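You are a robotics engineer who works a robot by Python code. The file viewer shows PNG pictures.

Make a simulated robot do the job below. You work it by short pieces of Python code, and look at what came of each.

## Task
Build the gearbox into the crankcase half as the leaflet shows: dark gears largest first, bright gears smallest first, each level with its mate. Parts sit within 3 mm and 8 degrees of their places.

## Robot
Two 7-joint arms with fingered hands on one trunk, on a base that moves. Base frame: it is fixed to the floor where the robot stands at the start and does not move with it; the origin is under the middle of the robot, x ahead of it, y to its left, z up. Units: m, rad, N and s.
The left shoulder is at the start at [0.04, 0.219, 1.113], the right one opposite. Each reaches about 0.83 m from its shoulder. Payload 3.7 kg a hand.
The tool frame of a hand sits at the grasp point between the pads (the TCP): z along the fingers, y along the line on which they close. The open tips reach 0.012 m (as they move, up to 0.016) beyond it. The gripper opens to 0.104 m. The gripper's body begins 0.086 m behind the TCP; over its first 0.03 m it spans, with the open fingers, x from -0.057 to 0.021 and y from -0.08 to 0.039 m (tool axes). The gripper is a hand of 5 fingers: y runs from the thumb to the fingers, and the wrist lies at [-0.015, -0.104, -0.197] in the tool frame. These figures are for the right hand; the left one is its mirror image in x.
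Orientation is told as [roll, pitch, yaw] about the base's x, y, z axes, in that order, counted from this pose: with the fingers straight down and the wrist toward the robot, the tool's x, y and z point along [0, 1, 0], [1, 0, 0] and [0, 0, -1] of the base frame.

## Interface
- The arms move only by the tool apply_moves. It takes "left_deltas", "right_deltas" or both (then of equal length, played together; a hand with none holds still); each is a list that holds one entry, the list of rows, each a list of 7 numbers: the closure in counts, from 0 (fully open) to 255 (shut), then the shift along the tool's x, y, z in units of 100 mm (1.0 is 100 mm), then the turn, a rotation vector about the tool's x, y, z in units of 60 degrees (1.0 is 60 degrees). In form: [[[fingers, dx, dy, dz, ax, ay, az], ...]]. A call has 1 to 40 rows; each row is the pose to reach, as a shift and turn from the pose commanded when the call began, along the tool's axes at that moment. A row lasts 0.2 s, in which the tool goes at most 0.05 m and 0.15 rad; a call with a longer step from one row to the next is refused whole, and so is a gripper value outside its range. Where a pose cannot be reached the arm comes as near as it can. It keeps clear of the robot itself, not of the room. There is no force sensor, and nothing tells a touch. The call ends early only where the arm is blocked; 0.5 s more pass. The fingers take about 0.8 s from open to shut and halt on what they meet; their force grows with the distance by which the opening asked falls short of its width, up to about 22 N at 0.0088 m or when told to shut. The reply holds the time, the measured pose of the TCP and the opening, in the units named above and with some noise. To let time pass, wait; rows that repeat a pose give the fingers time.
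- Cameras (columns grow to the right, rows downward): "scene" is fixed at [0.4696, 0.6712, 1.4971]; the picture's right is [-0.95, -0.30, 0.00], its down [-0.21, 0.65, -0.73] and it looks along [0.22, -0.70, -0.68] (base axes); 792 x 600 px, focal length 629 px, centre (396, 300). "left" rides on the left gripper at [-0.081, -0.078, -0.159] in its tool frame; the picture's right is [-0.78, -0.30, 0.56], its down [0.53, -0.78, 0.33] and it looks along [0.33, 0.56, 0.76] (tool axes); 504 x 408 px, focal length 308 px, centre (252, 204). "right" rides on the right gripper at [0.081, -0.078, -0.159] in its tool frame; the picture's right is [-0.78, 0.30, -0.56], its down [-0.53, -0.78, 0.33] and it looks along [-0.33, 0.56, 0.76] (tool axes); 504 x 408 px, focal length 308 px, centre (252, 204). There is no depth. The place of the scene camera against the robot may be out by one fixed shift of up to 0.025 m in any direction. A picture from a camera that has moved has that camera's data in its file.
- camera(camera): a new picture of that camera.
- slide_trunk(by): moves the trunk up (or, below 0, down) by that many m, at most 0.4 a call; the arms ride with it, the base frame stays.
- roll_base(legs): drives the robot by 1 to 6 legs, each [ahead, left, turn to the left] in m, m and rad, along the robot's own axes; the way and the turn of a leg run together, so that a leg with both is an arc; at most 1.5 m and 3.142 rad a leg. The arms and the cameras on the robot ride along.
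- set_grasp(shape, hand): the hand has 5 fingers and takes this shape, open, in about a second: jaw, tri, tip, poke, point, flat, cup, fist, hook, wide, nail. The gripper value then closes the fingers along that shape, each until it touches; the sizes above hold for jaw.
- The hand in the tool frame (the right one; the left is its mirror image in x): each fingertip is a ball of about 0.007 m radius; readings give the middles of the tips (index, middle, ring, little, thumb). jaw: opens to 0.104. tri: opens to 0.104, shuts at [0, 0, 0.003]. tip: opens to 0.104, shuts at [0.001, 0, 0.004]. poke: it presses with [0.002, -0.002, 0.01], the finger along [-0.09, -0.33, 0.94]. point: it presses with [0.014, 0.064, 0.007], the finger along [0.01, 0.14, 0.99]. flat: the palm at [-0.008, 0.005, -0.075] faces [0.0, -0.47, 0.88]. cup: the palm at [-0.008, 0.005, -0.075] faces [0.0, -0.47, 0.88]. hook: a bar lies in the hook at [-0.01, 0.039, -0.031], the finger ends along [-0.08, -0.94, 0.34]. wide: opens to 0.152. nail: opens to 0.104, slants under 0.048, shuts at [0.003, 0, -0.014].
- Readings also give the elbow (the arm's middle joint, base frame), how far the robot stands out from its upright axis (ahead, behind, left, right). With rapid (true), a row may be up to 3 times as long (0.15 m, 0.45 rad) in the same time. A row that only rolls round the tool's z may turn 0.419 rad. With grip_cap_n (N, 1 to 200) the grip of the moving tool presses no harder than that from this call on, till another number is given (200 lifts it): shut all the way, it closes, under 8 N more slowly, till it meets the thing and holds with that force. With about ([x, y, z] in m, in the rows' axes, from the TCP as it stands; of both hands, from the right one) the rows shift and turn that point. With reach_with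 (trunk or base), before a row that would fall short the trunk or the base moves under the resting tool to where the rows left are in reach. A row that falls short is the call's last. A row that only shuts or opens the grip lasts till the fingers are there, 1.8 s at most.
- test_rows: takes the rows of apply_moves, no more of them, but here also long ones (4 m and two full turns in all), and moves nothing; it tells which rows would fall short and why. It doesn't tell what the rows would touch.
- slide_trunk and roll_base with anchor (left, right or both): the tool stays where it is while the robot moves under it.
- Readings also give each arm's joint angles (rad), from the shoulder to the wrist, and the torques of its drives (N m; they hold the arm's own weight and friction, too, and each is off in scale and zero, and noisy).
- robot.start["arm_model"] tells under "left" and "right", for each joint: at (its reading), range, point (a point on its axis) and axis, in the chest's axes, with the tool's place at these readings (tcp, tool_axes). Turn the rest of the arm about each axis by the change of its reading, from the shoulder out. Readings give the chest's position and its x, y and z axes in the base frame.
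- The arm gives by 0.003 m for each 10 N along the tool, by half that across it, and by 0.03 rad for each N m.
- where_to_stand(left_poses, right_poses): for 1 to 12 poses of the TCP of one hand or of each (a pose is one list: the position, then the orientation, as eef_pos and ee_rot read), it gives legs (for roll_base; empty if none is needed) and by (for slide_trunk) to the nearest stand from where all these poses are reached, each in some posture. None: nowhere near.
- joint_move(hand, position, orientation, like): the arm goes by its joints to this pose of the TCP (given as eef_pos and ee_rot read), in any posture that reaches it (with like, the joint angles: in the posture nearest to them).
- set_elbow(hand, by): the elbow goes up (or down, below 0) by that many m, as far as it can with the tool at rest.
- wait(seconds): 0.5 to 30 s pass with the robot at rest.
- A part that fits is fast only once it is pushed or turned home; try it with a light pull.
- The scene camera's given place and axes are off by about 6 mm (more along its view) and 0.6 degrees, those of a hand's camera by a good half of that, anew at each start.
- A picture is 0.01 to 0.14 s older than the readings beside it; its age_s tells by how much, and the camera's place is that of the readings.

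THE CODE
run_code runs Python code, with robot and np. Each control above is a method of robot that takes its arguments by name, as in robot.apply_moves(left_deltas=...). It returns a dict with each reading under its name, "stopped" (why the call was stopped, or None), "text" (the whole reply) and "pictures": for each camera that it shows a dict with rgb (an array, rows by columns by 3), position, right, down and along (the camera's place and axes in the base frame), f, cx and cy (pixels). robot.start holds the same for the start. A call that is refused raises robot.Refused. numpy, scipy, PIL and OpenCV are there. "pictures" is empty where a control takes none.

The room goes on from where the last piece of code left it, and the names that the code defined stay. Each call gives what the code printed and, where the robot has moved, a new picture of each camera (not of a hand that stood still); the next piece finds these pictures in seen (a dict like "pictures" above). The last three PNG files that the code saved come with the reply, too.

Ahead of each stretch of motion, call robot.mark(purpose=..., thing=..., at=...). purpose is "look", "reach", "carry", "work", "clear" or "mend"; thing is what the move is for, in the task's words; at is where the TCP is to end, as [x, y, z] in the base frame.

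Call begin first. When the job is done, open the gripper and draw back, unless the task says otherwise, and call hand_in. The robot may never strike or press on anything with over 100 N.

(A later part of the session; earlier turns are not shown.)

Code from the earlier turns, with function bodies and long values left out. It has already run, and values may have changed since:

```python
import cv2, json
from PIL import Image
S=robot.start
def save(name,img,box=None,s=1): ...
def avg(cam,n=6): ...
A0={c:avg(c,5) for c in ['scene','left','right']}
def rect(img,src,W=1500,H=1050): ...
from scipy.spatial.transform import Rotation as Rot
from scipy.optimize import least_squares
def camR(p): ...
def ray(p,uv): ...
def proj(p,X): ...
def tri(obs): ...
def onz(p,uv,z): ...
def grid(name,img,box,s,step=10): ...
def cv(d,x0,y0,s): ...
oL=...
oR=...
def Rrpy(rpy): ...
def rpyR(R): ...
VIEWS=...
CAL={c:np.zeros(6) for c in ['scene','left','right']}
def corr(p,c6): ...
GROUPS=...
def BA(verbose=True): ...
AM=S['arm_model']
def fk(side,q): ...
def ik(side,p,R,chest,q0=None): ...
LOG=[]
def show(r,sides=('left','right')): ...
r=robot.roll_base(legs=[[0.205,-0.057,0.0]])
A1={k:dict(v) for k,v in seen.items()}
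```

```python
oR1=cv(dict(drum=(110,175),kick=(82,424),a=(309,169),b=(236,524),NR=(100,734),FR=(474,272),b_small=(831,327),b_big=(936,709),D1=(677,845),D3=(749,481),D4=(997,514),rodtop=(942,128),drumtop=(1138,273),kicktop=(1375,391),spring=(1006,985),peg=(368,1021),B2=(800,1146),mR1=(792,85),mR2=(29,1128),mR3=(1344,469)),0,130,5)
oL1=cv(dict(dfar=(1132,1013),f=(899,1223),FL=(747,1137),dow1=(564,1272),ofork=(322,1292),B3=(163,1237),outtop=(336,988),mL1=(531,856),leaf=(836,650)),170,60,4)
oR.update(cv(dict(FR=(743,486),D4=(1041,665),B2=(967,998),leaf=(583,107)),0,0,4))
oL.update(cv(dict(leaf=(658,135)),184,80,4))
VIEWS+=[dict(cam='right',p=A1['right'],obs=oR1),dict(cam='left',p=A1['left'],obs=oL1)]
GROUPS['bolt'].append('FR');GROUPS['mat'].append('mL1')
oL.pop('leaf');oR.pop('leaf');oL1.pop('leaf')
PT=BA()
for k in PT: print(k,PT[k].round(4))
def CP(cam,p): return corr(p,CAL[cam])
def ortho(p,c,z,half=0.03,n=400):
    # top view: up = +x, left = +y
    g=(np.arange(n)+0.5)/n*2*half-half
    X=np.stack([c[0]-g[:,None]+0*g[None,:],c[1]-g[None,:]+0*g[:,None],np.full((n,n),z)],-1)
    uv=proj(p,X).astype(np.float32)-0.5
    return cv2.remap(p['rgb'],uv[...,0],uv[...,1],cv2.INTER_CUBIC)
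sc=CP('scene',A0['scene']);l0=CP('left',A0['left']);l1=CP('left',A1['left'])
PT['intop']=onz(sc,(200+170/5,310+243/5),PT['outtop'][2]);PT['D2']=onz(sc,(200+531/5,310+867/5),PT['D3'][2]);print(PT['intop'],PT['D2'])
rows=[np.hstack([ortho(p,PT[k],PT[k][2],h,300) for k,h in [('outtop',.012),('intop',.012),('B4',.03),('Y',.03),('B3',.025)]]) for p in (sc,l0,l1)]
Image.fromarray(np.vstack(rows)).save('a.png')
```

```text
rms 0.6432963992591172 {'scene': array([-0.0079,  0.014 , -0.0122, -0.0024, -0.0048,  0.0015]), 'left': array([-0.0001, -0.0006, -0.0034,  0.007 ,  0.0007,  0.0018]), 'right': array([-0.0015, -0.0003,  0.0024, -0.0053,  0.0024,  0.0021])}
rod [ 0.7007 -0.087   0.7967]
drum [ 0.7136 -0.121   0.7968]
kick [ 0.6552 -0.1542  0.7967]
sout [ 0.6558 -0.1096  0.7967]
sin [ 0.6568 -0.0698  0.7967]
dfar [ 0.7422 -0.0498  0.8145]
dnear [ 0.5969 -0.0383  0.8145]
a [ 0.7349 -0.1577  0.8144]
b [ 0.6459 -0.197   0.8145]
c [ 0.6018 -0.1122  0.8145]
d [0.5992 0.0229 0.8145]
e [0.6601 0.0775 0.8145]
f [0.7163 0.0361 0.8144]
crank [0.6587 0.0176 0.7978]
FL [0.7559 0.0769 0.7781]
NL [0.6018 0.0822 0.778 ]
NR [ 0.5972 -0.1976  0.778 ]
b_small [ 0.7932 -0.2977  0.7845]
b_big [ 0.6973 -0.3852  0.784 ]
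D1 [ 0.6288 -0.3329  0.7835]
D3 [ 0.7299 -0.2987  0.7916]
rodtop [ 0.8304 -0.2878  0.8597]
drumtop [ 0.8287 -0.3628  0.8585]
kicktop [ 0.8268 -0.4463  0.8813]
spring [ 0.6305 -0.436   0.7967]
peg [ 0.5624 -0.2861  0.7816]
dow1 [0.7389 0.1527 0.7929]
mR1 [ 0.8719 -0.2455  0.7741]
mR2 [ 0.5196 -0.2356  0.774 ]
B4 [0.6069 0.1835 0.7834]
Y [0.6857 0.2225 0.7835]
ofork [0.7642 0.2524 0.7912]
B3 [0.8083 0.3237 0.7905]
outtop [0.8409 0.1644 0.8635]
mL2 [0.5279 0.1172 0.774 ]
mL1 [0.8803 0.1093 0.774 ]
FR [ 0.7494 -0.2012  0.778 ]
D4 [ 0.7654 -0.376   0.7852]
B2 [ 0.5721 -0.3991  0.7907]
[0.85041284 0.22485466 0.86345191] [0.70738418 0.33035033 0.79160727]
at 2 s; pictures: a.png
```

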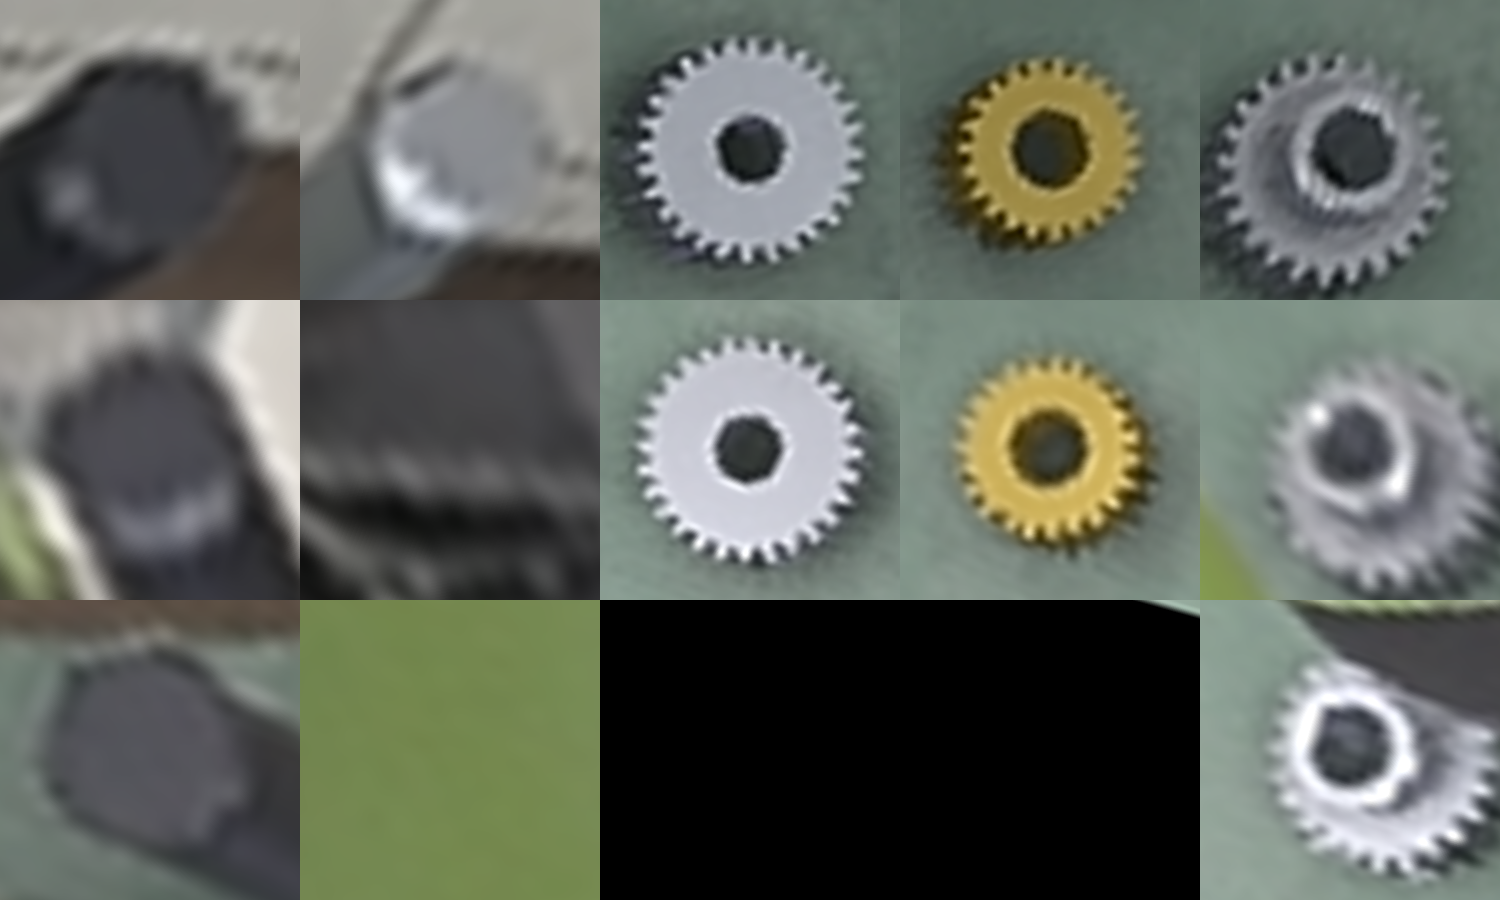

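```python
from scipy.ndimage import map_coordinates, gaussian_filter1d
from scipy.interpolate import PchipInterpolator
def gray(p): return p['rgb'].astype(np.float32).mean(2)
def fitc(p,c,r,sign=0,w=0.002,ang=(0,360),chan=None,fixr=False,n=72,it=3,ret=False,nrm=None):
    """horizontal circle at height c[2]; sign +1: brighter outside"""
    im=gray(p) if chan is None else p['rgb'].astype(np.float32)@np.array(chan,np.float32)
    c=np.array(c,float)
    if np.ndim(ang)==1: ang=[ang]
    th=np.concatenate([np.radians(np.arange(a,b,360/n)) for a,b in ang]);u=np.stack([np.cos(th),np.sin(th),0*th],-1)
    for k in range(it):
        ww=w if k==0 else max(w*0.6,0.0008)
        rr=r+np.linspace(-ww,ww,41)
        uv=proj(p,c+u[:,None,:]*rr[None,:,None])-0.5
        I=map_coordinates(im,[uv[...,1],uv[...,0]],order=3,mode='nearest')
        G=gaussian_filter1d(I,1.5,axis=1,order=1,mode='nearest');G=np.abs(G) if sign==0 else G*sign
        j=G.argmax(1);g=G.max(1);ok=(j>0)&(j<40)&(g>0.25*np.median(g))
        P=c[:2]+u[:,:2]*rr[j][:,None];P=P[ok]
        f=(lambda x:np.r_[(np.linalg.norm(P-x[:2],axis=1)-x[2]),(x[2]-r)*(30 if fixr else 0.01)]*1000)
        s=least_squares(f,np.r_[c[:2],r],loss='cauchy',f_scale=0.25,x_scale=0.001)
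        c[:2]=s.x[:2]
        if not fixr: r=s.x[2]
    e=np.median(np.abs(s.fun[:-1]))
    return (c,r,e,P) if ret else (c,r,e)
def pf(name,f): print(name,(f[0]*1000).round(2),'d=%.2f'%(f[1]*2000),'e=%.2f'%f[2])
r0=CP('right',A0['right']);r1=CP('right',A1['right'])
for nm,p in [('l0',l0),('sc',sc),('r0',r0),('r1',r1)]:
    for k,rad,sg,w in [('sin',.0135,1,.002),('sout',.0165,1,.002),('rod',.0045,1,.002),('drum',.0055,1,.002),('kick',.006,1,.002),('dnear',.005,1,.0015),('dfar',.005,1,.0015),('b_small',.013,-1,.002),('b_big',.016,-1,.002),('b_small',.005,1,.002),('b_big',.006,1,.002),('B4',.007,1,.002),('Y',.007,1,.002),('D1',.007,0,.002)]:
        uv=proj(p,PT[k])
        if 12<uv[0]<p['cx']*2-12 and 12<uv[1]<p['cy']*2-12:
            try: pf(nm+' '+k,fitc(p,PT[k],rad,sg,w))
            except Exception as e: print(k,e)
CMD={s:[np.array(r[s+'_eef_pos']),Rrpy([0,0,0])] for s in ['left','right']}
def yawR(y): return Rrpy([0,0,np.radians(y)])
def torows(side,poses):
    p0,Rc=CMD[side]
    return [[float(c)]+list(map(float,Rc.T@(np.array(p)-p0)*10))+list(map(float,Rot.from_matrix(Rc.T@R).as_rotvec()/(np.pi/3))) for p,R,c in poses]
t=robot.test_rows(right_deltas=[torows('right',[((0.79,-0.298,0.9),yawR(0),160),((0.79,-0.298,0.786),yawR(0),160),((0.75,-0.25,0.86),yawR(0),160),((0.657,-0.07,0.85),yawR(0),160),((0.657,-0.07,0.81),yawR(0),160)])])
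print(t['text'])
```

```text
l0 sin [657.01 -69.69 796.7 ] d=27.76 e=0.12
l0 sout [ 655.96 -109.37  796.73] d=34.76 e=0.12
l0 rod [700.47 -86.64 796.7 ] d=9.65 e=0.06
l0 drum [ 713.55 -120.8   796.77] d=11.75 e=0.12
l0 dnear [596.79 -38.3  814.51] d=10.64 e=0.09
l0 dfar [741.86 -49.89 814.49] d=10.09 e=0.09
l0 B4 [607.01 183.85 783.35] d=13.51 e=0.12
l0 Y [686.1  222.83 783.47] d=15.68 e=0.12
sc sin [656.73 -69.89 796.7 ] d=27.48 e=0.21
sc sout [ 656.03 -109.53  796.73] d=34.45 e=0.25
sc rod [700.37 -86.83 796.7 ] d=9.08 e=0.15
sc drum [ 713.29 -121.18  796.77] d=11.49 e=0.18
sc kick [ 654.86 -154.23  796.69] d=13.21 e=0.18
sc dnear [596.85 -38.24 814.51] d=9.86 e=0.09
sc dfar [741.7  -49.72 814.49] d=10.07 e=0.23
sc b_small [ 792.52 -298.34  784.5 ] d=28.89 e=0.32
sc b_big [ 697.05 -386.04  784.  ] d=35.64 e=0.36
sc b_small [ 792.69 -297.92  784.5 ] d=10.99 e=0.24
sc b_big [ 696.97 -385.63  784.  ] d=14.07 e=0.24
sc B4 [607.   183.31 783.35] d=13.48 e=0.12
sc Y [685.77 222.36 783.47] d=15.59 e=0.12
sc D1 [ 628.72 -333.4   783.48] d=15.96 e=0.18
r0 sin [657.08 -70.18 796.7 ] d=26.63 e=0.12
r0 sout [ 655.78 -109.91  796.73] d=33.96 e=0.12
r0 rod [700.44 -87.19 796.7 ] d=8.32 e=0.05
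r0 drum [ 713.69 -121.31  796.77] d=10.40 e=0.12
r0 kick [ 655.07 -154.56  796.69] d=12.39 e=0.06
r0 dnear [596.59 -39.06 814.51] d=9.28 e=0.09
r0 dfar [741.85 -50.41 814.49] d=8.80 e=0.15
r0 b_small [ 793.46 -298.54  784.5 ] d=29.21 e=0.35
r0 b_big [ 697.12 -385.67  784.  ] d=36.32 e=0.35
r0 b_small [ 793.06 -298.69  784.5 ] d=8.10 e=0.15
r0 b_big [ 697.57 -385.7   784.  ] d=11.74 e=0.15
r0 D1 [ 628.38 -333.17  783.48] d=16.83 e=0.13
r1 drum [ 713.8  -121.11  796.77] d=11.32 e=0.06
r1 kick [ 655.49 -154.18  796.69] d=12.89 e=0.12
r1 b_small [ 793.09 -298.02  784.5 ] d=28.72 e=0.17
r1 b_big [ 697.05 -385.29  784.  ] d=35.68 e=0.12
r1 b_small [ 793.27 -298.2   784.5 ] d=9.89 e=0.08
r1 b_big [ 697.08 -385.47  784.  ] d=13.22 e=0.07
r1 D1 [ 628.85 -332.82  783.48] d=16.59 e=0.11
right hand would fall short: row 2, 4, 5 (row 2: joint 1, 2 at its end (1 is at the shoulder); short by 0.03 m and 0.0 rad; another posture of the arm reaches the last pose; with reach_with the robot looks for a place from which the rows are in reach)
right fingertips at the last pose, as now bent (base frame): [[0.714, -0.063, 0.809], [0.715, -0.08, 0.808], [0.715, -0.097, 0.812], [0.713, -0.112, 0.831], [0.597, -0.069, 0.81]]
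at 2 s; pictures: scene
```

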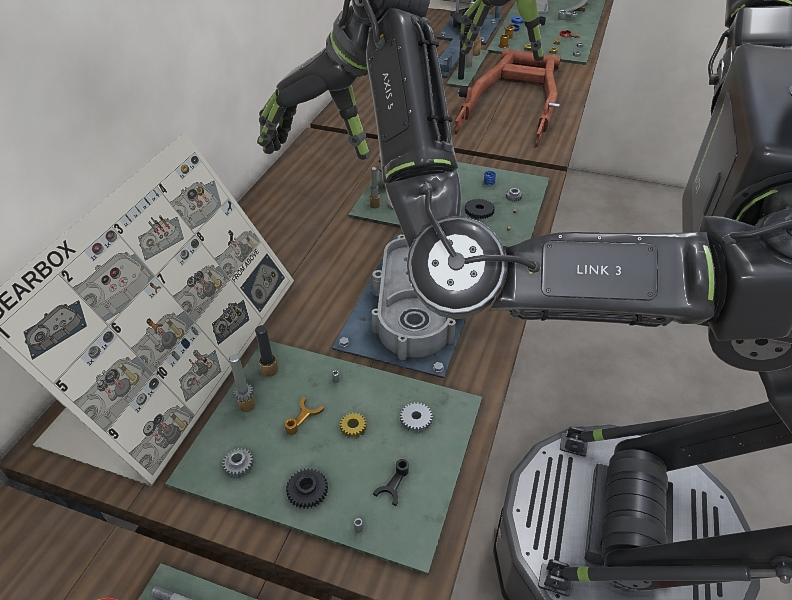

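```python
CH=np.array([0.209,-0.059,1.1115])
def drawarm(im,side,p,yaw,col):
    q,e,mg=ik(side,np.array(p),yawR(yaw),CH,np.array([1.0,0.8,-1.2,1.6,0.8,-1.1,0.8]))
    t,R,pts,_=fk(side,q);pts=pts+CH;t=t+CH
    ov=im.copy()
    for a,b,rad in [(pts[1],pts[3],.055),(pts[3],pts[5],.05),(pts[5],t+R@[0,0,-0.08],.05),(t+R@[0,0,-0.08],t,.04)]:
        for s in np.linspace(0,1,15):
            X=a+(b-a)*s;d=(X-sc['position'])@sc['along'];uv=proj(sc,X);cv2.circle(ov,tuple(map(int,uv)),int(rad*sc['f']/d),col,-1)
    print(side,p,yaw,q.round(2),round(e,1),round(mg,2),pts[3].round(2))
    return cv2.addWeighted(im,.5,ov,.5,0)
ims=[drawarm(A0['scene']['rgb'].copy(),'left',p,y,(255,0,0)) for p,y in [((0.72,0.30,0.92),-20),((0.66,0.33,0.90),-20),((0.78,0.22,0.92),-20),((0.66,0.38,0.92),-20)]]
Image.fromarray(np.vstack([np.hstack(ims[:2]),np.hstack(ims[2:])])).save('a.png')
QN=np.array([1.0,0.8,-1.2,1.6,0.8,-1.1,0.8])
for p,y in [((0.697,-0.385,0.88),0),((0.793,-0.298,0.786),-90),((0.793,-0.298,0.786),-60),((0.657,-0.07,0.81),-60),((0.657,-0.07,0.81),0),((0.827,-0.446,0.87),0),((0.572,-0.4,0.786),0)]:
    q,e,mg=ik('right',np.array(p),yawR(y),CH,QN);print(p,y,q.round(2),round(e,1),round(mg,2))
```

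```text
left (0.72, 0.3, 0.92) -20 [ 1.17  1.25 -1.05  1.74  1.4  -1.08  0.11] 0.0 0.77 [0.36 0.46 1.08]
left (0.66, 0.33, 0.9) -20 [ 0.75  1.47 -0.74  1.9   1.46 -0.96  0.06] 0.0 0.61 [0.29 0.48 1.09]
left (0.78, 0.22, 0.92) -20 [ 1.32  0.98 -1.2   1.6   1.28 -1.11  0.26] 0.0 0.9 [0.44 0.41 1.07]
left (0.66, 0.38, 0.92) -20 [ 0.54  1.5  -0.47  1.77  1.61 -1.01 -0.14] 0.0 0.74 [0.28 0.48 1.09]
(0.697, -0.385, 0.88) 0 [ 1.11  1.25 -1.15  1.98  1.   -1.13  0.79] 0.0 0.53
(0.793, -0.298, 0.786) -90 [ 1.45  0.32 -1.83  1.01  1.15 -1.7   2.32] 0.0 0.31
(0.793, -0.298, 0.786) -60 [ 1.37  0.52 -1.67  1.35  0.84 -1.58  1.98] 0.0 0.43
(0.657, -0.07, 0.81) -60 [ 1.64 -0.01 -1.99  1.56  1.32 -1.71  2.64] 0.0 0.29
(0.657, -0.07, 0.81) 0 [ 1.36  0.38 -1.7   1.95  0.66 -1.49  1.67] 0.0 0.51
(0.827, -0.446, 0.87) 0 [ 1.19  0.94 -1.1   1.29  1.12 -1.04  0.33] 0.0 0.97
(0.572, -0.4, 0.786) 0 [ 0.28  1.56 -0.81  2.29  0.57 -0.81  1.15] 0.0 0.23
at 2 s; pictures: a.png
```

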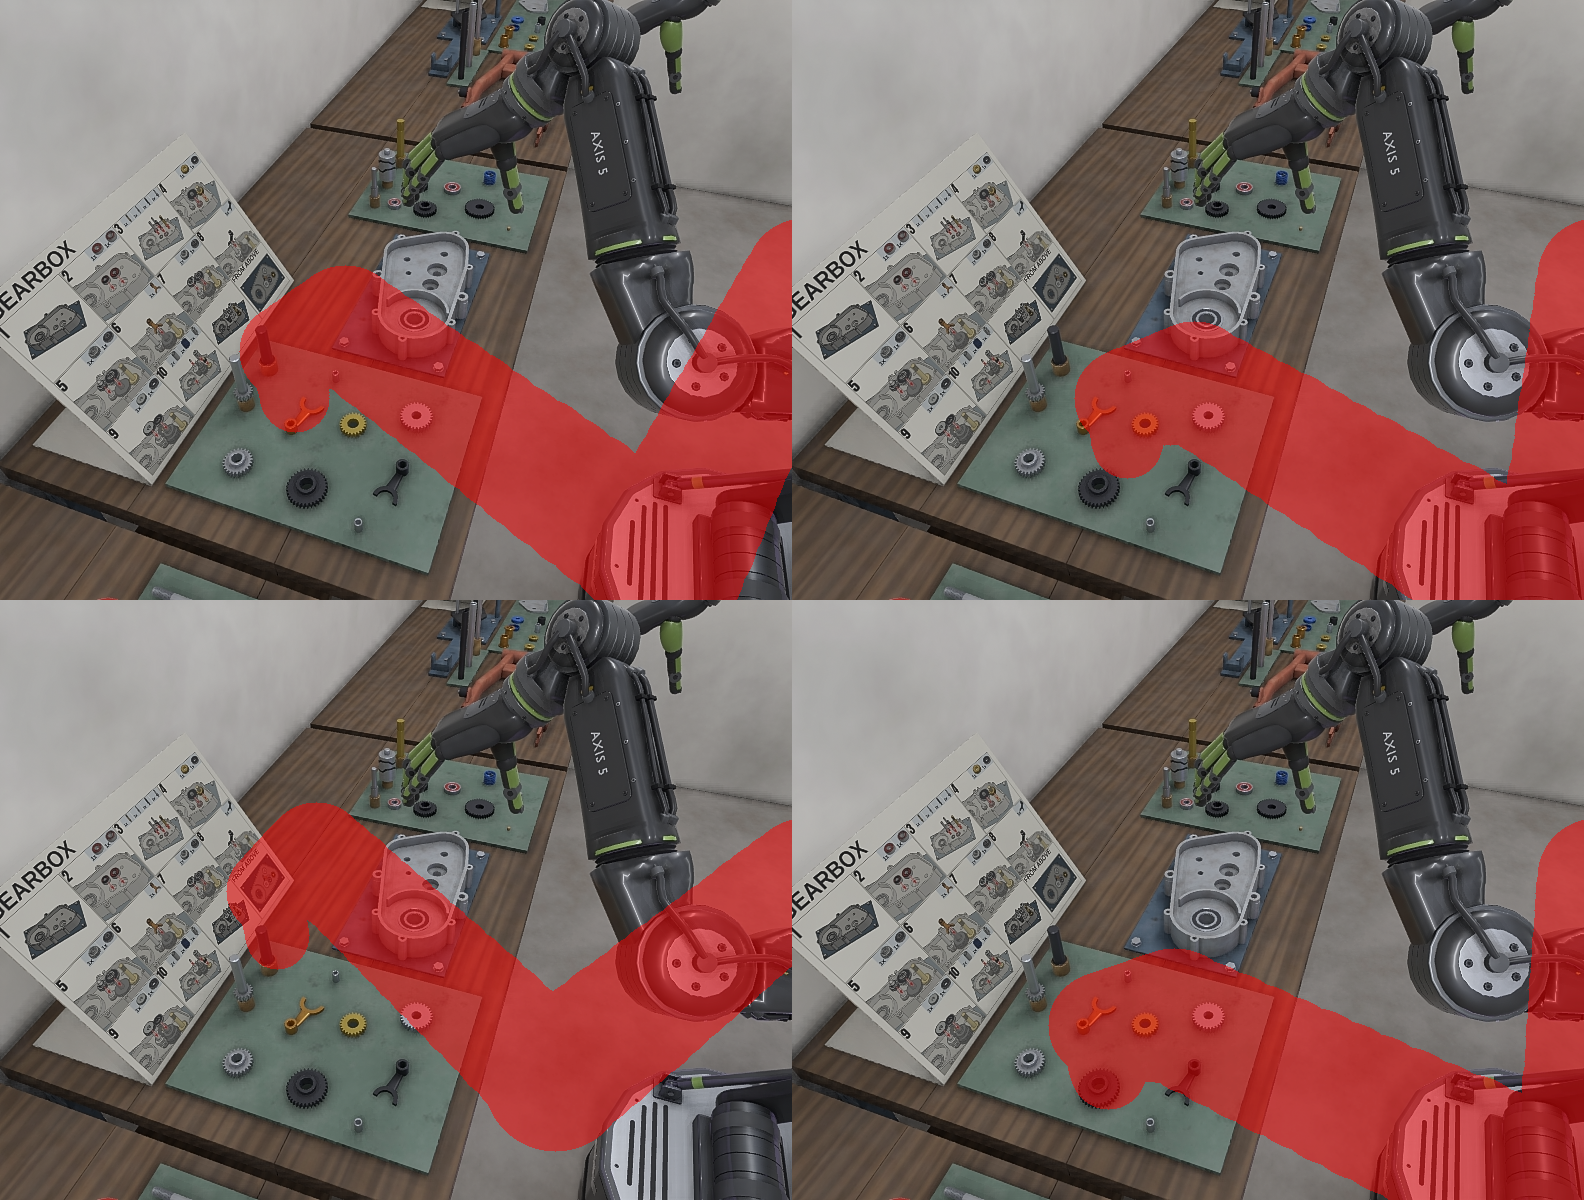

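```python
GRIP={'left':0,'right':0}
def cgap(g): return float(np.clip(255*(1-g/0.104),0,255))
def W(p=None,yaw=None,gap=None,v=0.22,b=0.03,R=None): return dict(p=p,yaw=yaw,gap=gap,v=v,b=b,R=R)
def plan(side,wps,acc=0.45):
    p0,Rc=CMD[side];N=[np.r_[p0,0,0,0,GRIP[side]]];V=[];B=[]
    for w in wps:
        n=N[-1].copy()
        if w['p'] is not None: n[:3]=w['p']
        R=w['R'] if w['R'] is not None else (None if w['yaw'] is None else yawR(w['yaw']))
        if R is not None: n[3:6]=Rot.from_matrix(R@Rc.T).as_rotvec()
        if w['gap'] is not None: n[6]=cgap(w['gap'])
        N.append(n);V.append(w['v']);B.append(w['b'])
    N=np.array(N);wt=np.r_[1,1,1,.33,.33,.33,1e-5]
    L=np.linalg.norm(np.diff(N,axis=0)*wt,axis=1)+1e-9
    D=[N[0]];DV=[V[0]];cur=N[0]
    for i in range(len(L)):
        last=i==len(L)-1
        b=0 if last else min(B[i],L[i]*(0.9 if i==0 else 0.5),L[i+1]*(0.9 if i+1==len(L)-1 else 0.5))
        a=N[i+1]-(N[i+1]-N[i])*b/L[i]
        for s in np.linspace(0,1,60)[1:]: D.append(cur+(a-cur)*s);DV.append(V[i])
        cur=a
        if b>0:
            e=N[i+1]+(N[i+2]-N[i+1])*b/L[i+1]
            for s in np.linspace(0,1,30)[1:]: D.append((1-s)**2*a+2*s*(1-s)*N[i+1]+s*s*e);DV.append(V[i]+(V[i+1]-V[i])*s)
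            cur=e
    D=np.array(D);v=np.array(DV,float);ds=np.linalg.norm(np.diff(D,axis=0)*wt,axis=1)+1e-12
    v[0]=min(v[0],0.02);v[-1]=min(v[-1],0.01)
    for i in range(1,len(v)): v[i]=min(v[i],np.sqrt(v[i-1]**2+2*acc*ds[i-1]))
    for i in range(len(v)-2,-1,-1): v[i]=min(v[i],np.sqrt(v[i+1]**2+2*acc*ds[i]))
    t=np.r_[0,np.cumsum(2*ds/(v[1:]+v[:-1]))];n=max(1,int(np.ceil(t[-1]/0.2)))
    out=[]
    for tt in np.arange(1,n+1)/n*t[-1]:
        d=np.array([np.interp(tt,t,D[:,k]) for k in range(7)])
        out.append((d[:3],Rot.from_rotvec(d[3:6]).as_matrix()@Rc,d[6]))
    return out
LAST={}
def run(plans,**kw):
    n=max(len(p) for p in plans.values());assert n<=40,n
    plans={s:p+[p[-1]]*(n-len(p)) for s,p in plans.items()}
    r=robot.apply_moves(**{s+'_deltas':[torows(s,p)] for s,p in plans.items()},**kw)
    for s,p in plans.items(): CMD[s]=[p[-1][0].copy(),p[-1][1].copy()];GRIP[s]=p[-1][2]
    LOG.append(r);LAST['r']=r
    if r['stopped']: print('!!!!! STOPPED',r['stopped'],r['text'])
    for s in plans:
        print(s,'t',r['time_s'],'rows',n,'pos',np.round(np.array(r[s+'_eef_pos'])*1000,1),'err',np.round((np.array(r[s+'_eef_pos'])-CMD[s][0])*1000,1),'rot',np.round(np.degrees(r[s+'_ee_rot']),1),'gap',r[s+'_finger_gap'],'q',np.round(r[s+'_joint angles'],2))
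        print('   tips',np.round(np.array(r[s+'_fingertips'])*1000,1).tolist())
    return r
def go(side,*wps,**kw): return run({side:plan(side,list(wps))},**kw)
def mark(purpose,thing,at): robot.mark(purpose=purpose,thing=thing,at=[float(x) for x in at])
CMD['left'][1]=Rrpy([0.001,0.002,-0.001])
mark('reach','large bearing',[0.697,-0.385,0.85])
r=robot.joint_move(hand='right',position=[0.697,-0.385,0.85],orientation=[0,0,0],like=[0.95,1.1,-1.1,1.95,0.85,-1.1,0.8]);LOG.append(r);show(r)
CMD['right']=[np.array([0.697,-0.385,0.85]),yawR(0)]
mark('reach','shafts on the left mat',[0.70,0.31,0.92])
r=go('left',W((0.70,0.31,0.92),-20,gap=0.04))
```

```text
t 6.2 stopped None
left [0.7906 0.0276 1.0809] [ 0.06  0.11 -0.06] gap 0.1034 jaw q [ 1.48  0.28 -0.83  1.46  0.77 -1.86  0.78]
   tips [[-6.5, 57.8, 1.9], [11.1, 58.9, 4.8], [27.8, 59.8, -0.2], [42.6, 56.5, -19.1], [0.3, -58.9, 1.3]]
right [ 0.697  -0.3863  0.8496] [ 0.17  0.29 -0.34] gap 0.1037 jaw q [ 0.93  1.23 -1.03  1.97  0.92 -1.11  0.79]
   tips [[6.0, 58.0, 3.4], [-10.7, 59.1, 4.1], [-28.9, 58.3, -0.3], [-42.5, 57.1, -19.4], [0.0, -59.3, 2.4]]
left t 9.3 rows 11 pos [699.7 312.8 920.4] err [-0.3  2.8  0.4] rot [  0.    0.1 -20.2] gap 0.0403 q [ 0.67  1.18 -0.41  1.8   1.3  -1.27  0.04]
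   tips [[-6.1, 26.9, 3.3], [11.4, 26.7, 3.4], [26.7, 28.2, -0.4], [41.8, 30.4, -12.6], [0.6, -28.7, 2.7]]
at 9 s; pictures: scene, right, left
```

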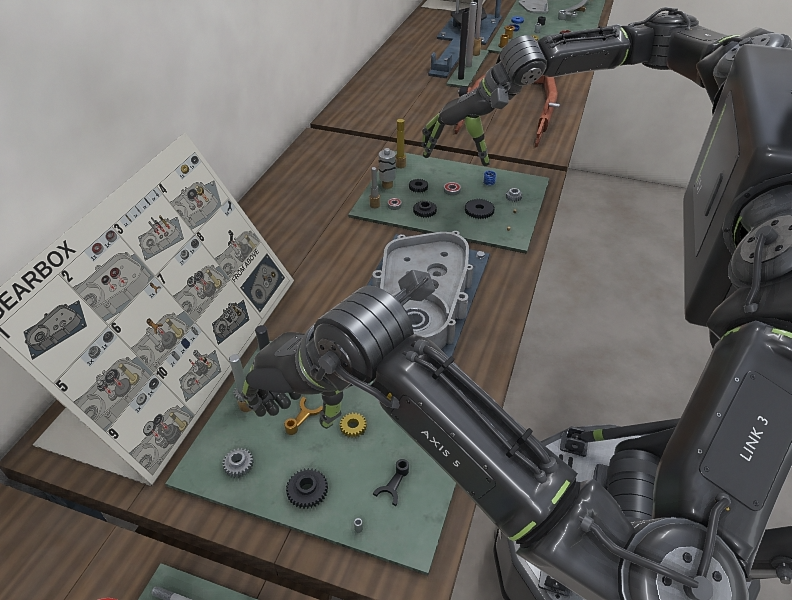

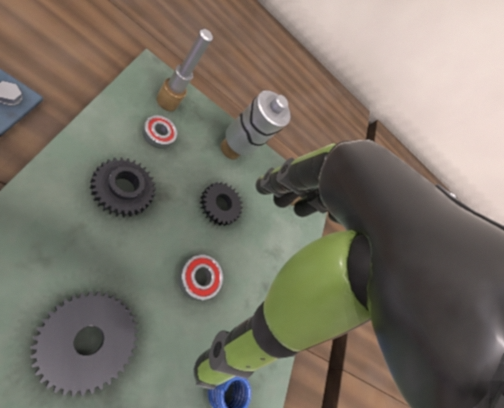

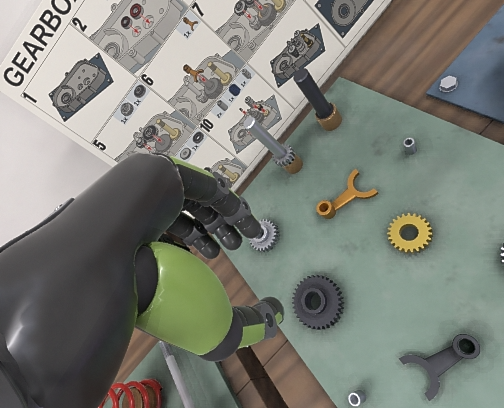

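```python
A2={k:dict(v) for k,v in seen.items()}
r=LAST['r']
for c in ['left','right']:
    p=A2[c]; R=Rrpy(r[c+'_ee_rot']); print(c,p['position'],R.T@(p['position']-np.array(r[c+'_eef_pos'])),p['age_s'],np.round(R.T@camR(p),4).tolist())
grid('a.png',A2['left']['rgb'],(100,0,400,220),5)
grid('b.png',A2['right']['rgb'],(20,20,310,408),3.5)
grid('c.png',A2['scene']['rgb'],(350,60,550,230),7)
```

```text
left [0.599  0.2624 1.0805] [-0.08202866 -0.07730894 -0.16002277] 0.027 [[-0.7751, 0.5342, 0.3374], [-0.2933, -0.7771, 0.5568], [0.5597, 0.3326, 0.759]]
right [ 0.6212 -0.3022  1.0111] [ 0.08179579 -0.07839174 -0.15982833] 0.046 [[-0.7765, -0.5349, -0.333], [0.2958, -0.776, 0.5571], [-0.5565, 0.3341, 0.7607]]
at 9 s; pictures: a.png, b.png, c.png
```

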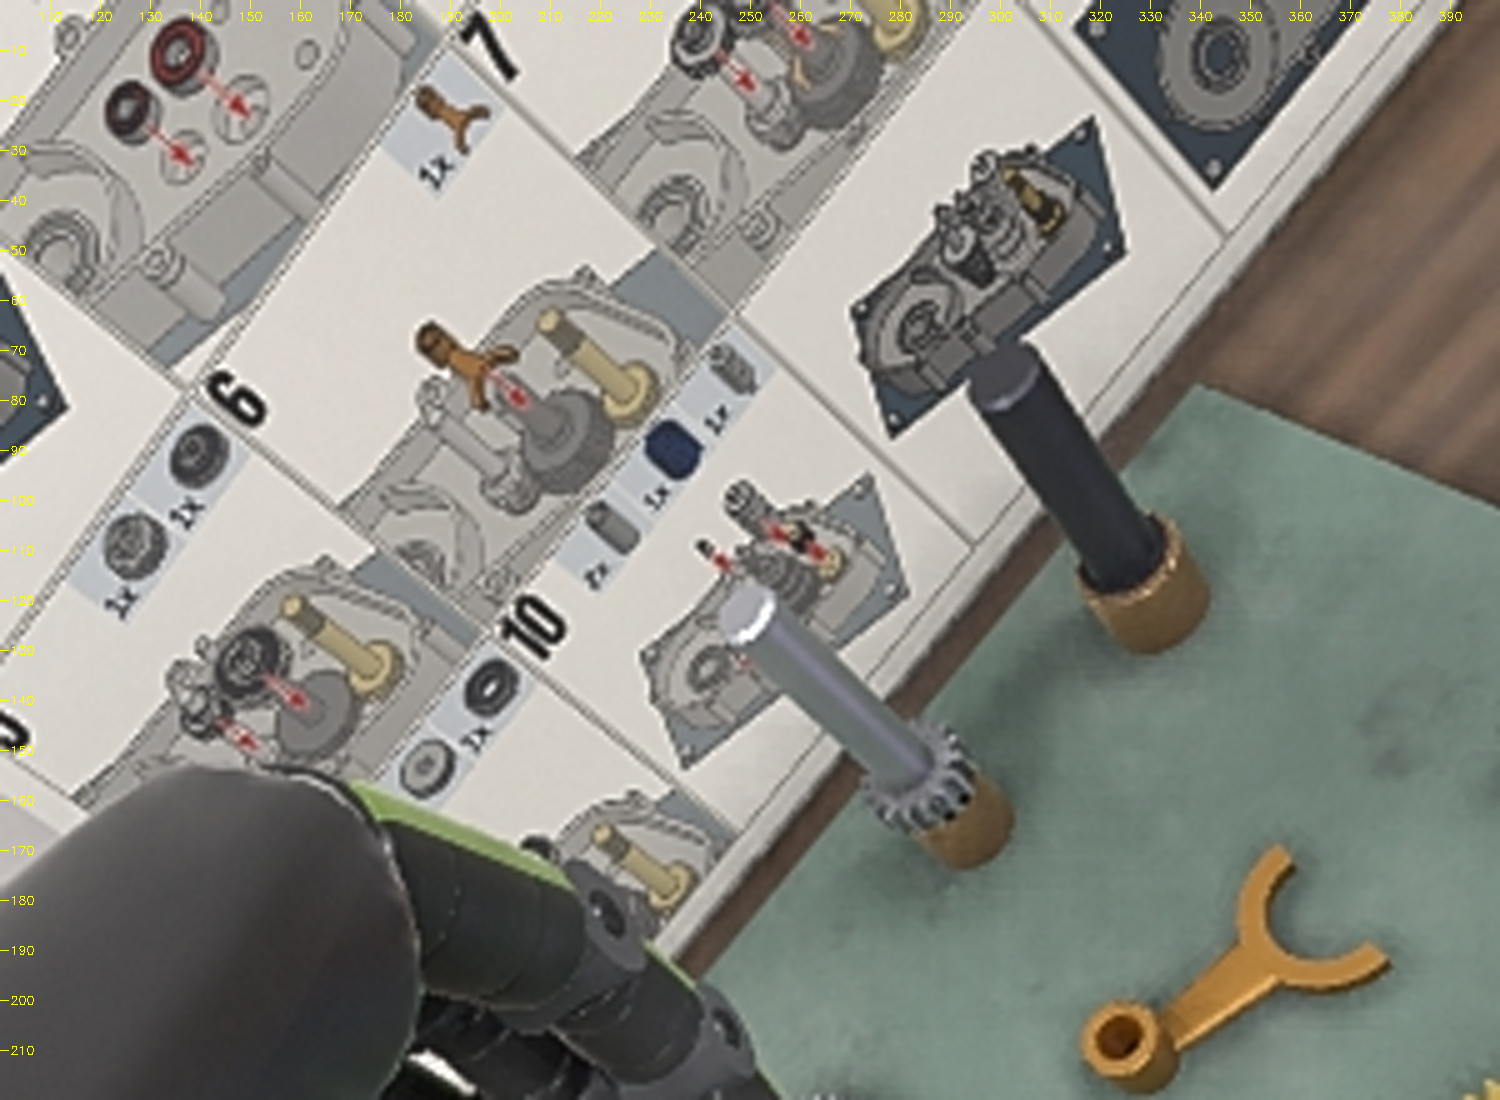

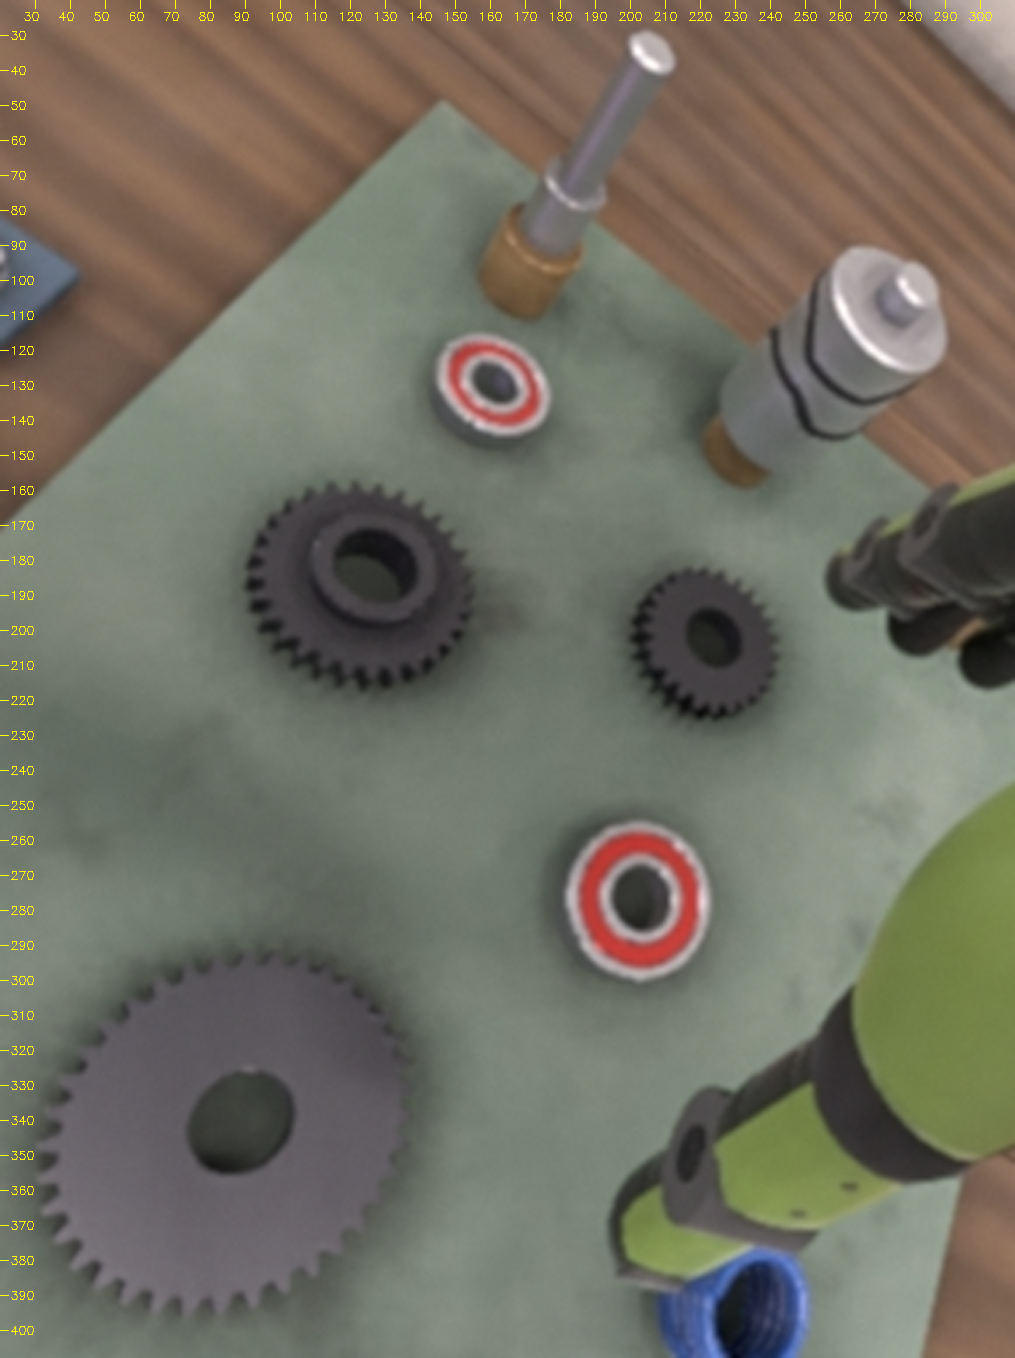

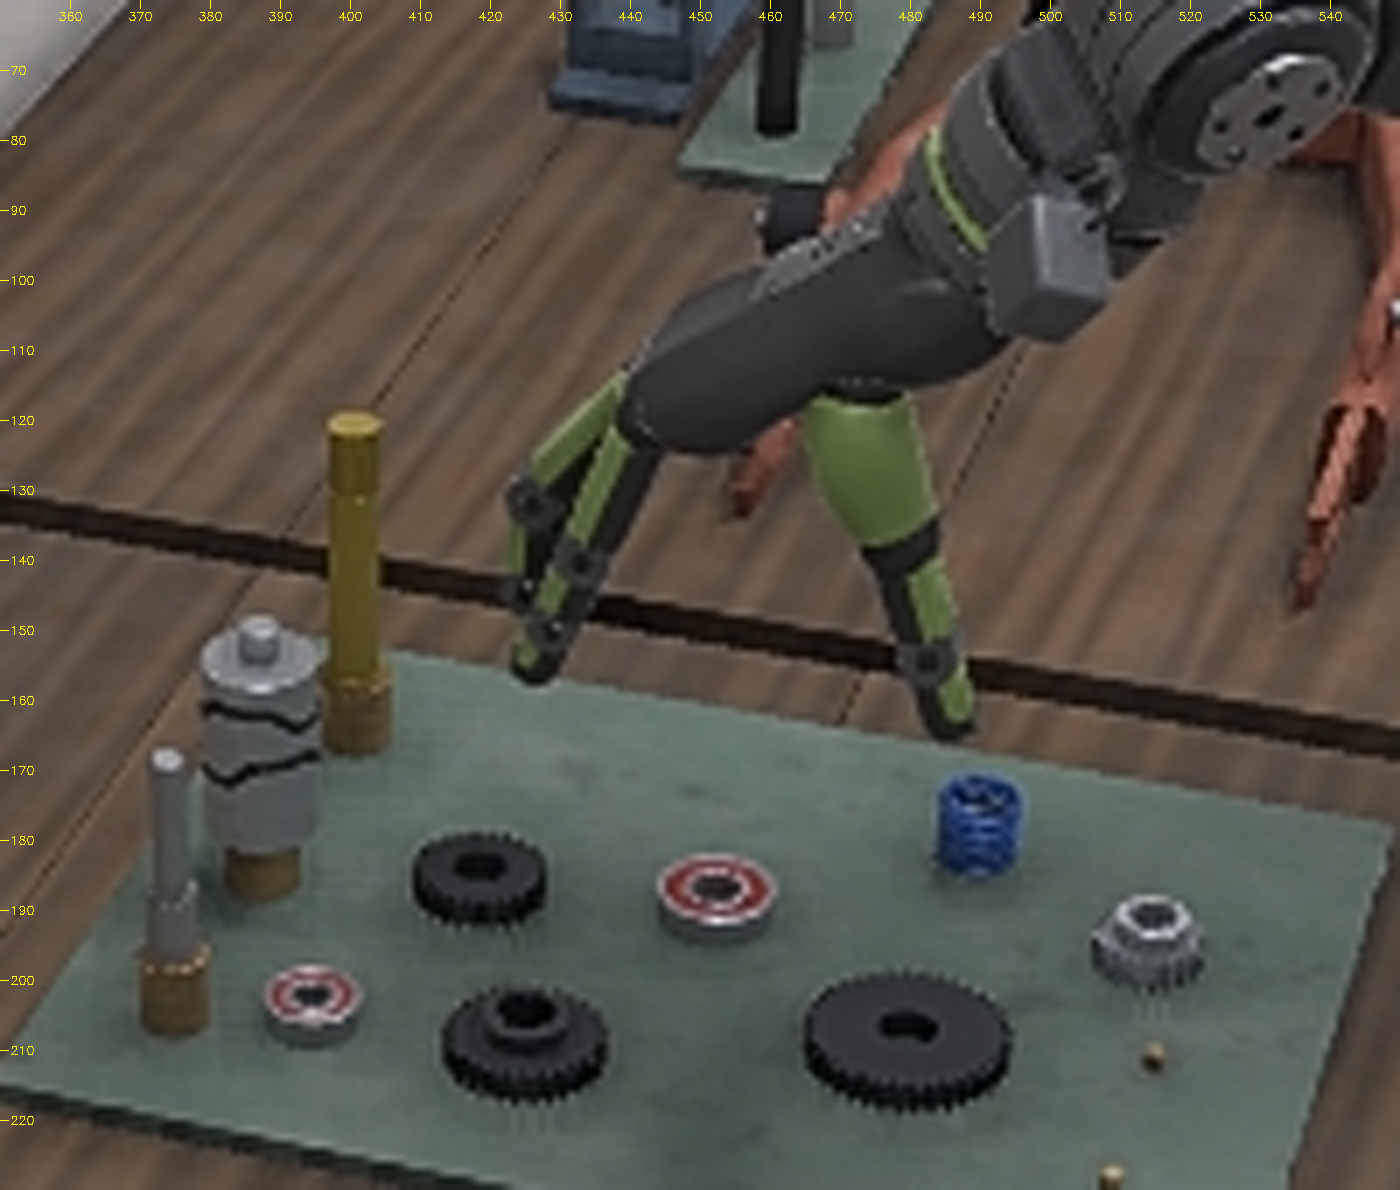

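```python
RED=[1,-.5,-.5]
FE=dict(sin=(.014,1,None),sout=(.0175,1,None),rod=(.0048,1,None),drum=(.0058,1,None),kick=(.0066,1,None),dnear=(.005,1,None),dfar=(.005,1,None),
 b_small=(.0112,-1,RED),b_big=(.0145,-1,RED),B4=(.0067,1,None),Y=(.0078,1,None),D1=(.008,0,None),D4=(.008,1,None),D3=(.008,1,None),D2=(.008,1,None),B3=(.0067,1,None),B2=(.0067,1,None),
 a=(.003,1,None),b=(.003,1,None),c=(.003,1,None),d=(.003,1,None),e=(.003,1,None),f=(.003,1,None),crank=(.0245,1,None),ofork=(.0048,1,None),dfork=(.0048,1,None))
def VP(v): return corr(corr(v['p'],v.get('dp',np.zeros(6))),CAL[v['cam']])
def autoobs(v,ks,w=0.002,pr=True):
    p=VP(v)
    for k in ks:
        rad,sg,ch=FE[k]
        f=fitc(p,PT[k],rad,sg,min(w,rad*.6),chan=ch)
        if pr: print(' ',k,np.round((f[0]-PT[k])[:2]*1000,2),'d=%.1f e=%.2f'%(f[1]*2000,f[2]),end=';')
        if f[2]<0.3: v['obs'][k]=proj(p,f[0]);v.setdefault('auto',set()).add(k)
    if pr: print()
FIX={}
def BA():
    cnt={}
    for v in VIEWS:
        for k in v['obs']: cnt[k]=cnt.get(k,0)+1
    ks=[k for k in cnt if cnt[k]>1 and k not in FIX]
    X0=[PT[k] if k in PT else tri([(VP(v),v['obs'][k]) for v in VIEWS if k in v['obs']])[0] for k in ks]
    hv=[v for v in VIEWS if v['cam']!='scene'];nv=len(hv)
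    x0=np.r_[CAL['scene'],CAL['left'],CAL['right'],np.ravel([v.get('dp',np.zeros(6)) for v in hv]),np.ravel(X0)]
    idx={k:i for i,k in enumerate(ks)}
    def res(x):
        C=dict(scene=x[:6],left=x[6:12],right=x[12:18]);DP=x[18:18+6*nv].reshape(-1,6);X=x[18+6*nv:].reshape(-1,3)
        r=[C['scene']/np.r_[[0.016]*3,[0.008]*3]]+[C[c]/np.r_[[0.003]*3,[0.005]*3] for c in['left','right']]+[(DP/SIGP).ravel()]
        j=0
        for v in VIEWS:
            q=v['p']
            if v['cam']!='scene': q=corr(q,DP[j]);j+=1
            q=corr(q,C[v['cam']]); kk=[k for k in v['obs'] if k in idx or k in FIX]
            if not kk: continue
            sg=np.array([0.6 if k in FIX else (0.15 if k in v.get('auto',()) else 0.4) for k in kk])[:,None]
            r.append(((proj(q,np.array([FIX[k] if k in FIX else X[idx[k]] for k in kk]))-np.array([v['obs'][k] for k in kk]))/sg).ravel())
        for g in GROUPS.values():
            z=X[[idx[k] for k in g if k in idx],2]; r.append((z-z.mean())/0.0002)
        return np.concatenate(r)
    s=least_squares(res,x0,loss='soft_l1',f_scale=2,x_scale=0.001,max_nfev=30)
    x=s.x;CAL.update(scene=x[:6],left=x[6:12],right=x[12:18])
    for j,v in enumerate(hv): v['dp']=x[18+6*j:24+6*j]
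    for k,i in idx.items(): PT[k]=x[18+6*nv:].reshape(-1,3)[i]
    print('rms %.2f'%np.sqrt(np.mean(s.fun**2)),{k:(v*1000).round(1).tolist() for k,v in CAL.items()})
    print('dp rms',(np.sqrt(np.mean([v['dp']**2 for v in hv],0))*1000).round(2))
SIGP=np.r_[[0.0004]*3,[0.001]*3]
vS=VIEWS[0]
PT['dfork']=onz(sc,(200+1013/5,310+770/5),0.7912)
vS2=dict(cam='scene',p=A2['scene'],obs=cv(dict(D4=(481,866),B2=(1154,914)),350,60,7))
vR2=dict(cam='right',p=A2['right'],obs=cv(dict(mR1=(443,99),rodtop=(652,52),drumtop=(916,284)),20,20,3.5))
vL2=dict(cam='left',p=A2['left'],obs=cv(dict(mL1=(1197,383),outtop=(1003,374),intop=(748,612)),100,0,5))
vS['obs']['intop']=np.array([234,358.6])
VIEWS+=[vS2,vR2,vL2]
autoobs(vS,['sin','sout','rod','drum','kick','dnear','dfar','b_small','b_big','B4','Y','D1','D3','D2','B3','crank','ofork','dfork'])
autoobs(VIEWS[1],['sin','sout','rod','drum','dnear','dfar','B4','Y','a','d','e','f','crank','B3','ofork'])
autoobs(VIEWS[2],['sin','sout','rod','drum','kick','dnear','dfar','b_small','D1','crank'])
autoobs(VIEWS[3],['drum','kick','b_small','b_big','D1','D3','D4','B2'])
autoobs(VIEWS[4],['dfar','f','B3'])
autoobs(vR2,['b_small','b_big','D1','D3','D4'],0.003)
autoobs(vL2,['Y','D2','ofork','dfork'],0.003)
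BA()
def ppt(ks=None):
    print('; '.join('%s %s'%(k,(PT[k]*1000).round(1)) for k in (ks or PT)))
ppt()
def tipsW(r,side):
    return np.array(r[side+'_eef_pos'])+np.array(r[side+'_fingertips'])@Rrpy(r[side+'_ee_rot']).T
def overlay(p,box,s,balls=(),circles=(),pts=()):
    x0,y0,x1,y1=map(int,box)
    pad=cv2.copyMakeBorder(p['rgb'],200,200,200,200,cv2.BORDER_CONSTANT)
    im=cv2.resize(np.ascontiguousarray(pad[y0+200:y1+200,x0+200:x1+200]),None,fx=s,fy=s,interpolation=cv2.INTER_CUBIC)
    T=lambda X:((proj(p,X)-[x0,y0])*s-0.5)
    for X in balls:
        d=X-p['position'];d/=np.linalg.norm(d);a=np.cross(d,[0,0,1]);a/=np.linalg.norm(a);b=np.cross(d,a);t=np.linspace(0,6.283,25)[:,None]
        cv2.polylines(im,[(T(X+0.007*(np.cos(t)*a+np.sin(t)*b))*16).astype(np.int32)],False,(255,0,255),1,cv2.LINE_AA,4)
    for cc in circles:
        c,rr=cc[:2];col=cc[2] if len(cc)>2 else (0,255,255);t=np.linspace(0,6.283,49)
        for q in T(np.array(c)+rr*np.stack([np.cos(t),np.sin(t),0*t],-1)): cv2.circle(im,tuple((q*16).astype(int).tolist()),16,col,-1,cv2.LINE_AA,4)
    for X in pts: cv2.drawMarker(im,tuple(T(np.array(X)).round().astype(int).tolist()),(255,255,0),cv2.MARKER_CROSS,10,1)
    return im
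def around(p,X,h,s,**kw):
    u,v=proj(p,X).round();return overlay(p,(u-h,v-h,u+h,v+h),s,**kw)
def put(name,*ims):
    H=max(i.shape[0] for i in ims);Image.fromarray(np.hstack([cv2.copyMakeBorder(i,0,H-i.shape[0],0,4,cv2.BORDER_CONSTANT) for i in ims])).save(name)
r=LAST['r'];tr=tipsW(r,'right');tl=tipsW(r,'left')
put('a.png',around(VP(vS2),tr[0],15,12,balls=tr),around(VP(vS2),tr[4],15,12,balls=tr),around(VP(vR2),tr[0],30,6,balls=tr),around(VP(vR2),tr[4],30,6,balls=tr))
put('b.png',around(VP(vS2),tl[2],30,6,balls=tl),around(VP(vS2),tl[4],15,12,balls=tl),around(VP(vL2),tl[1],36,5,balls=tl),around(VP(vL2),tl[4],30,6,balls=tl))
```

```text
sin [-0.12 -0.06] d=27.5 e=0.21;  sout [0.22 0.09] d=34.5 e=0.25;  rod [-0.3   0.12] d=9.1 e=0.15;  drum [-0.35 -0.2 ] d=11.5 e=0.18;  kick [-0.34 -0.07] d=13.2 e=0.18;  dnear [-0.07  0.07] d=9.9 e=0.07;  dfar [-0.49  0.07] d=10.1 e=0.24;  b_small [-0.34  0.53] d=25.9 e=0.55;  b_big [-0.01 -0.46] d=31.8 e=0.41;  B4 [ 0.1  -0.21] d=13.5 e=0.12;  Y [ 0.03 -0.15] d=15.6 e=0.12;  D1 [-0.07 -0.52] d=16.0 e=0.17;  D3 [0.39 0.41] d=16.6 e=0.27;  D2 [-0.25  0.21] d=16.7 e=0.17;  B3 [-0.05 -0.65] d=13.8 e=0.18;  crank [ 0.17 -0.44] d=45.7 e=0.19;  ofork [-0.18  0.5 ] d=10.2 e=0.18;  dfork [-0.29  0.86] d=10.2 e=0.22;
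  sin [0.17 0.14] d=27.8 e=0.12;  sout [0.15 0.25] d=34.8 e=0.12;  rod [-0.19  0.31] d=9.7 e=0.06;  drum [-0.09  0.18] d=11.8 e=0.12;  dnear [-0.13  0.02] d=10.6 e=0.12;  dfar [-0.33 -0.11] d=10.1 e=0.07;  B4 [0.1  0.33] d=13.5 e=0.12;  Y [0.36 0.32] d=15.7 e=0.12;  a [-0.22  0.28] d=5.7 e=0.06;  d [-0.1   0.29] d=6.1 e=0.16;  e [-0.4  0.3] d=4.9 e=0.11;  f [-0.18  0.23] d=5.6 e=0.06;  crank [0.34 0.08] d=45.9 e=0.19;  B3 [ 0.41 -0.37] d=13.8 e=0.18;  ofork [-0.17 -0.17] d=10.0 e=0.12;
  sin [ 0.23 -0.35] d=26.6 e=0.12;  sout [-0.03 -0.29] d=34.0 e=0.12;  rod [-0.22 -0.24] d=8.3 e=0.05;  drum [ 0.05 -0.33] d=10.4 e=0.12;  kick [-0.13 -0.39] d=12.4 e=0.06;  dnear [-0.33 -0.75] d=9.3 e=0.06;  dfar [-0.36 -0.66] d=8.8 e=0.17;  b_small [-0.24 -0.49] d=26.3 e=0.38;  D1 [-0.42 -0.29] d=16.9 e=0.13;  crank [ 0.5  -0.35] d=44.5 e=0.23;
  drum [ 0.16 -0.13] d=11.3 e=0.06;  kick [ 0.29 -0.01] d=12.9 e=0.12;  b_small [-0.12 -0.39] d=24.7 e=0.12;  b_big [-0.19 -0.21] d=29.8 e=0.06;  D1 [0.05 0.05] d=16.6 e=0.12;  D3 [-0.07 -0.57] d=16.1 e=0.21;  D4 [ 0.04 -0.07] d=16.4 e=0.18;  B2 [-0.28 -0.04] d=13.0 e=0.06;
  dfar [-0.25 -0.03] d=10.4 e=0.07;  f [-0.13  0.08] d=6.1 e=0.10;  B3 [ 0.52 -0.25] d=13.9 e=0.12;
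  b_small [1.25 0.21] d=22.6 e=0.09;  b_big [1.61 1.01] d=29.0 e=0.09;  D1 [2.4  0.85] d=16.6 e=0.09;  D3 [ 2.   -0.16] d=16.9 e=0.10;  D4 [1.55 1.07] d=16.1 e=0.09;
  Y [-0.34  3.35] d=15.8 e=0.09;  D2 [-0.83  2.67] d=17.3 e=0.10;  ofork [-0.35  3.41] d=10.2 e=0.10;  dfork [-0.76  3.  ] d=9.8 e=0.10;
rms 0.52 {'scene': [-7.4, 12.7, -17.6, -5.5, -8.4, 1.1], 'left': [-0.6, -2.9, -1.9, 3.6, -2.0, 2.0], 'right': [-1.2, -0.8, 3.5, -1.9, 1.0, 0.5]}
dp rms [0.15 0.21 0.3  0.63 0.3  0.3 ]
rod [703.4 -85.4 794.7]; drum [ 716.5 -119.6  794.8]; kick [ 657.9 -153.1  794.7]; sout [ 658.7 -108.3  794.6]; sin [659.6 -68.5 794.7]; dfar [744.9 -48.4 812.5]; dnear [599.2 -37.3 812.4]; a [ 737.8 -156.3  812.4]; b [ 648.7 -196.   812.4]; c [ 604.2 -110.9  812.5]; d [601.3  24.5 812.5]; e [662.3  79.6 812.5]; f [718.8  38.1 812.5]; crank [661.4  19.3 796.3]; FL [758.6  79.3 776.1]; NL [603.9  84.  776. ]; NR [ 599.8 -196.7  776. ]; b_small [ 797.3 -297.1  781.4]; b_big [ 700.9 -385.1  781.1]; D1 [ 632.1 -332.6  780.8]; D3 [ 734.1 -298.7  788.2]; rodtop [ 834.4 -286.7  857.6]; drumtop [ 832.7 -361.3  857.6]; kicktop [ 831.3 -445.8  879.3]; spring [ 634.2 -436.3  793.8]; peg [ 565.3 -285.7  778.9]; dow1 [741.5 155.2 791.2]; mR1 [ 875.9 -243.5  772.1]; mR2 [ 522.  -235.1  772.1]; B4 [608.7 186.  782.1]; Y [688.  225.5 782.3]; ofork [767.  255.7 789.2]; B3 [811.1 326.8 789.4]; outtop [844.1 167.  862.3]; mL2 [529.5 119.1 772.1]; mL1 [883.4 111.7 772.1]; FR [ 752.6 -199.8  776. ]; D4 [ 770.  -375.7  781.6]; B2 [ 575.1 -399.2  788.3]; intop [846.7 236.4 874.6]; D2 [709.6 333.4 789. ]; dfork [602.4 270.1 787.9]
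at 9 s; pictures: a.png, b.png
```

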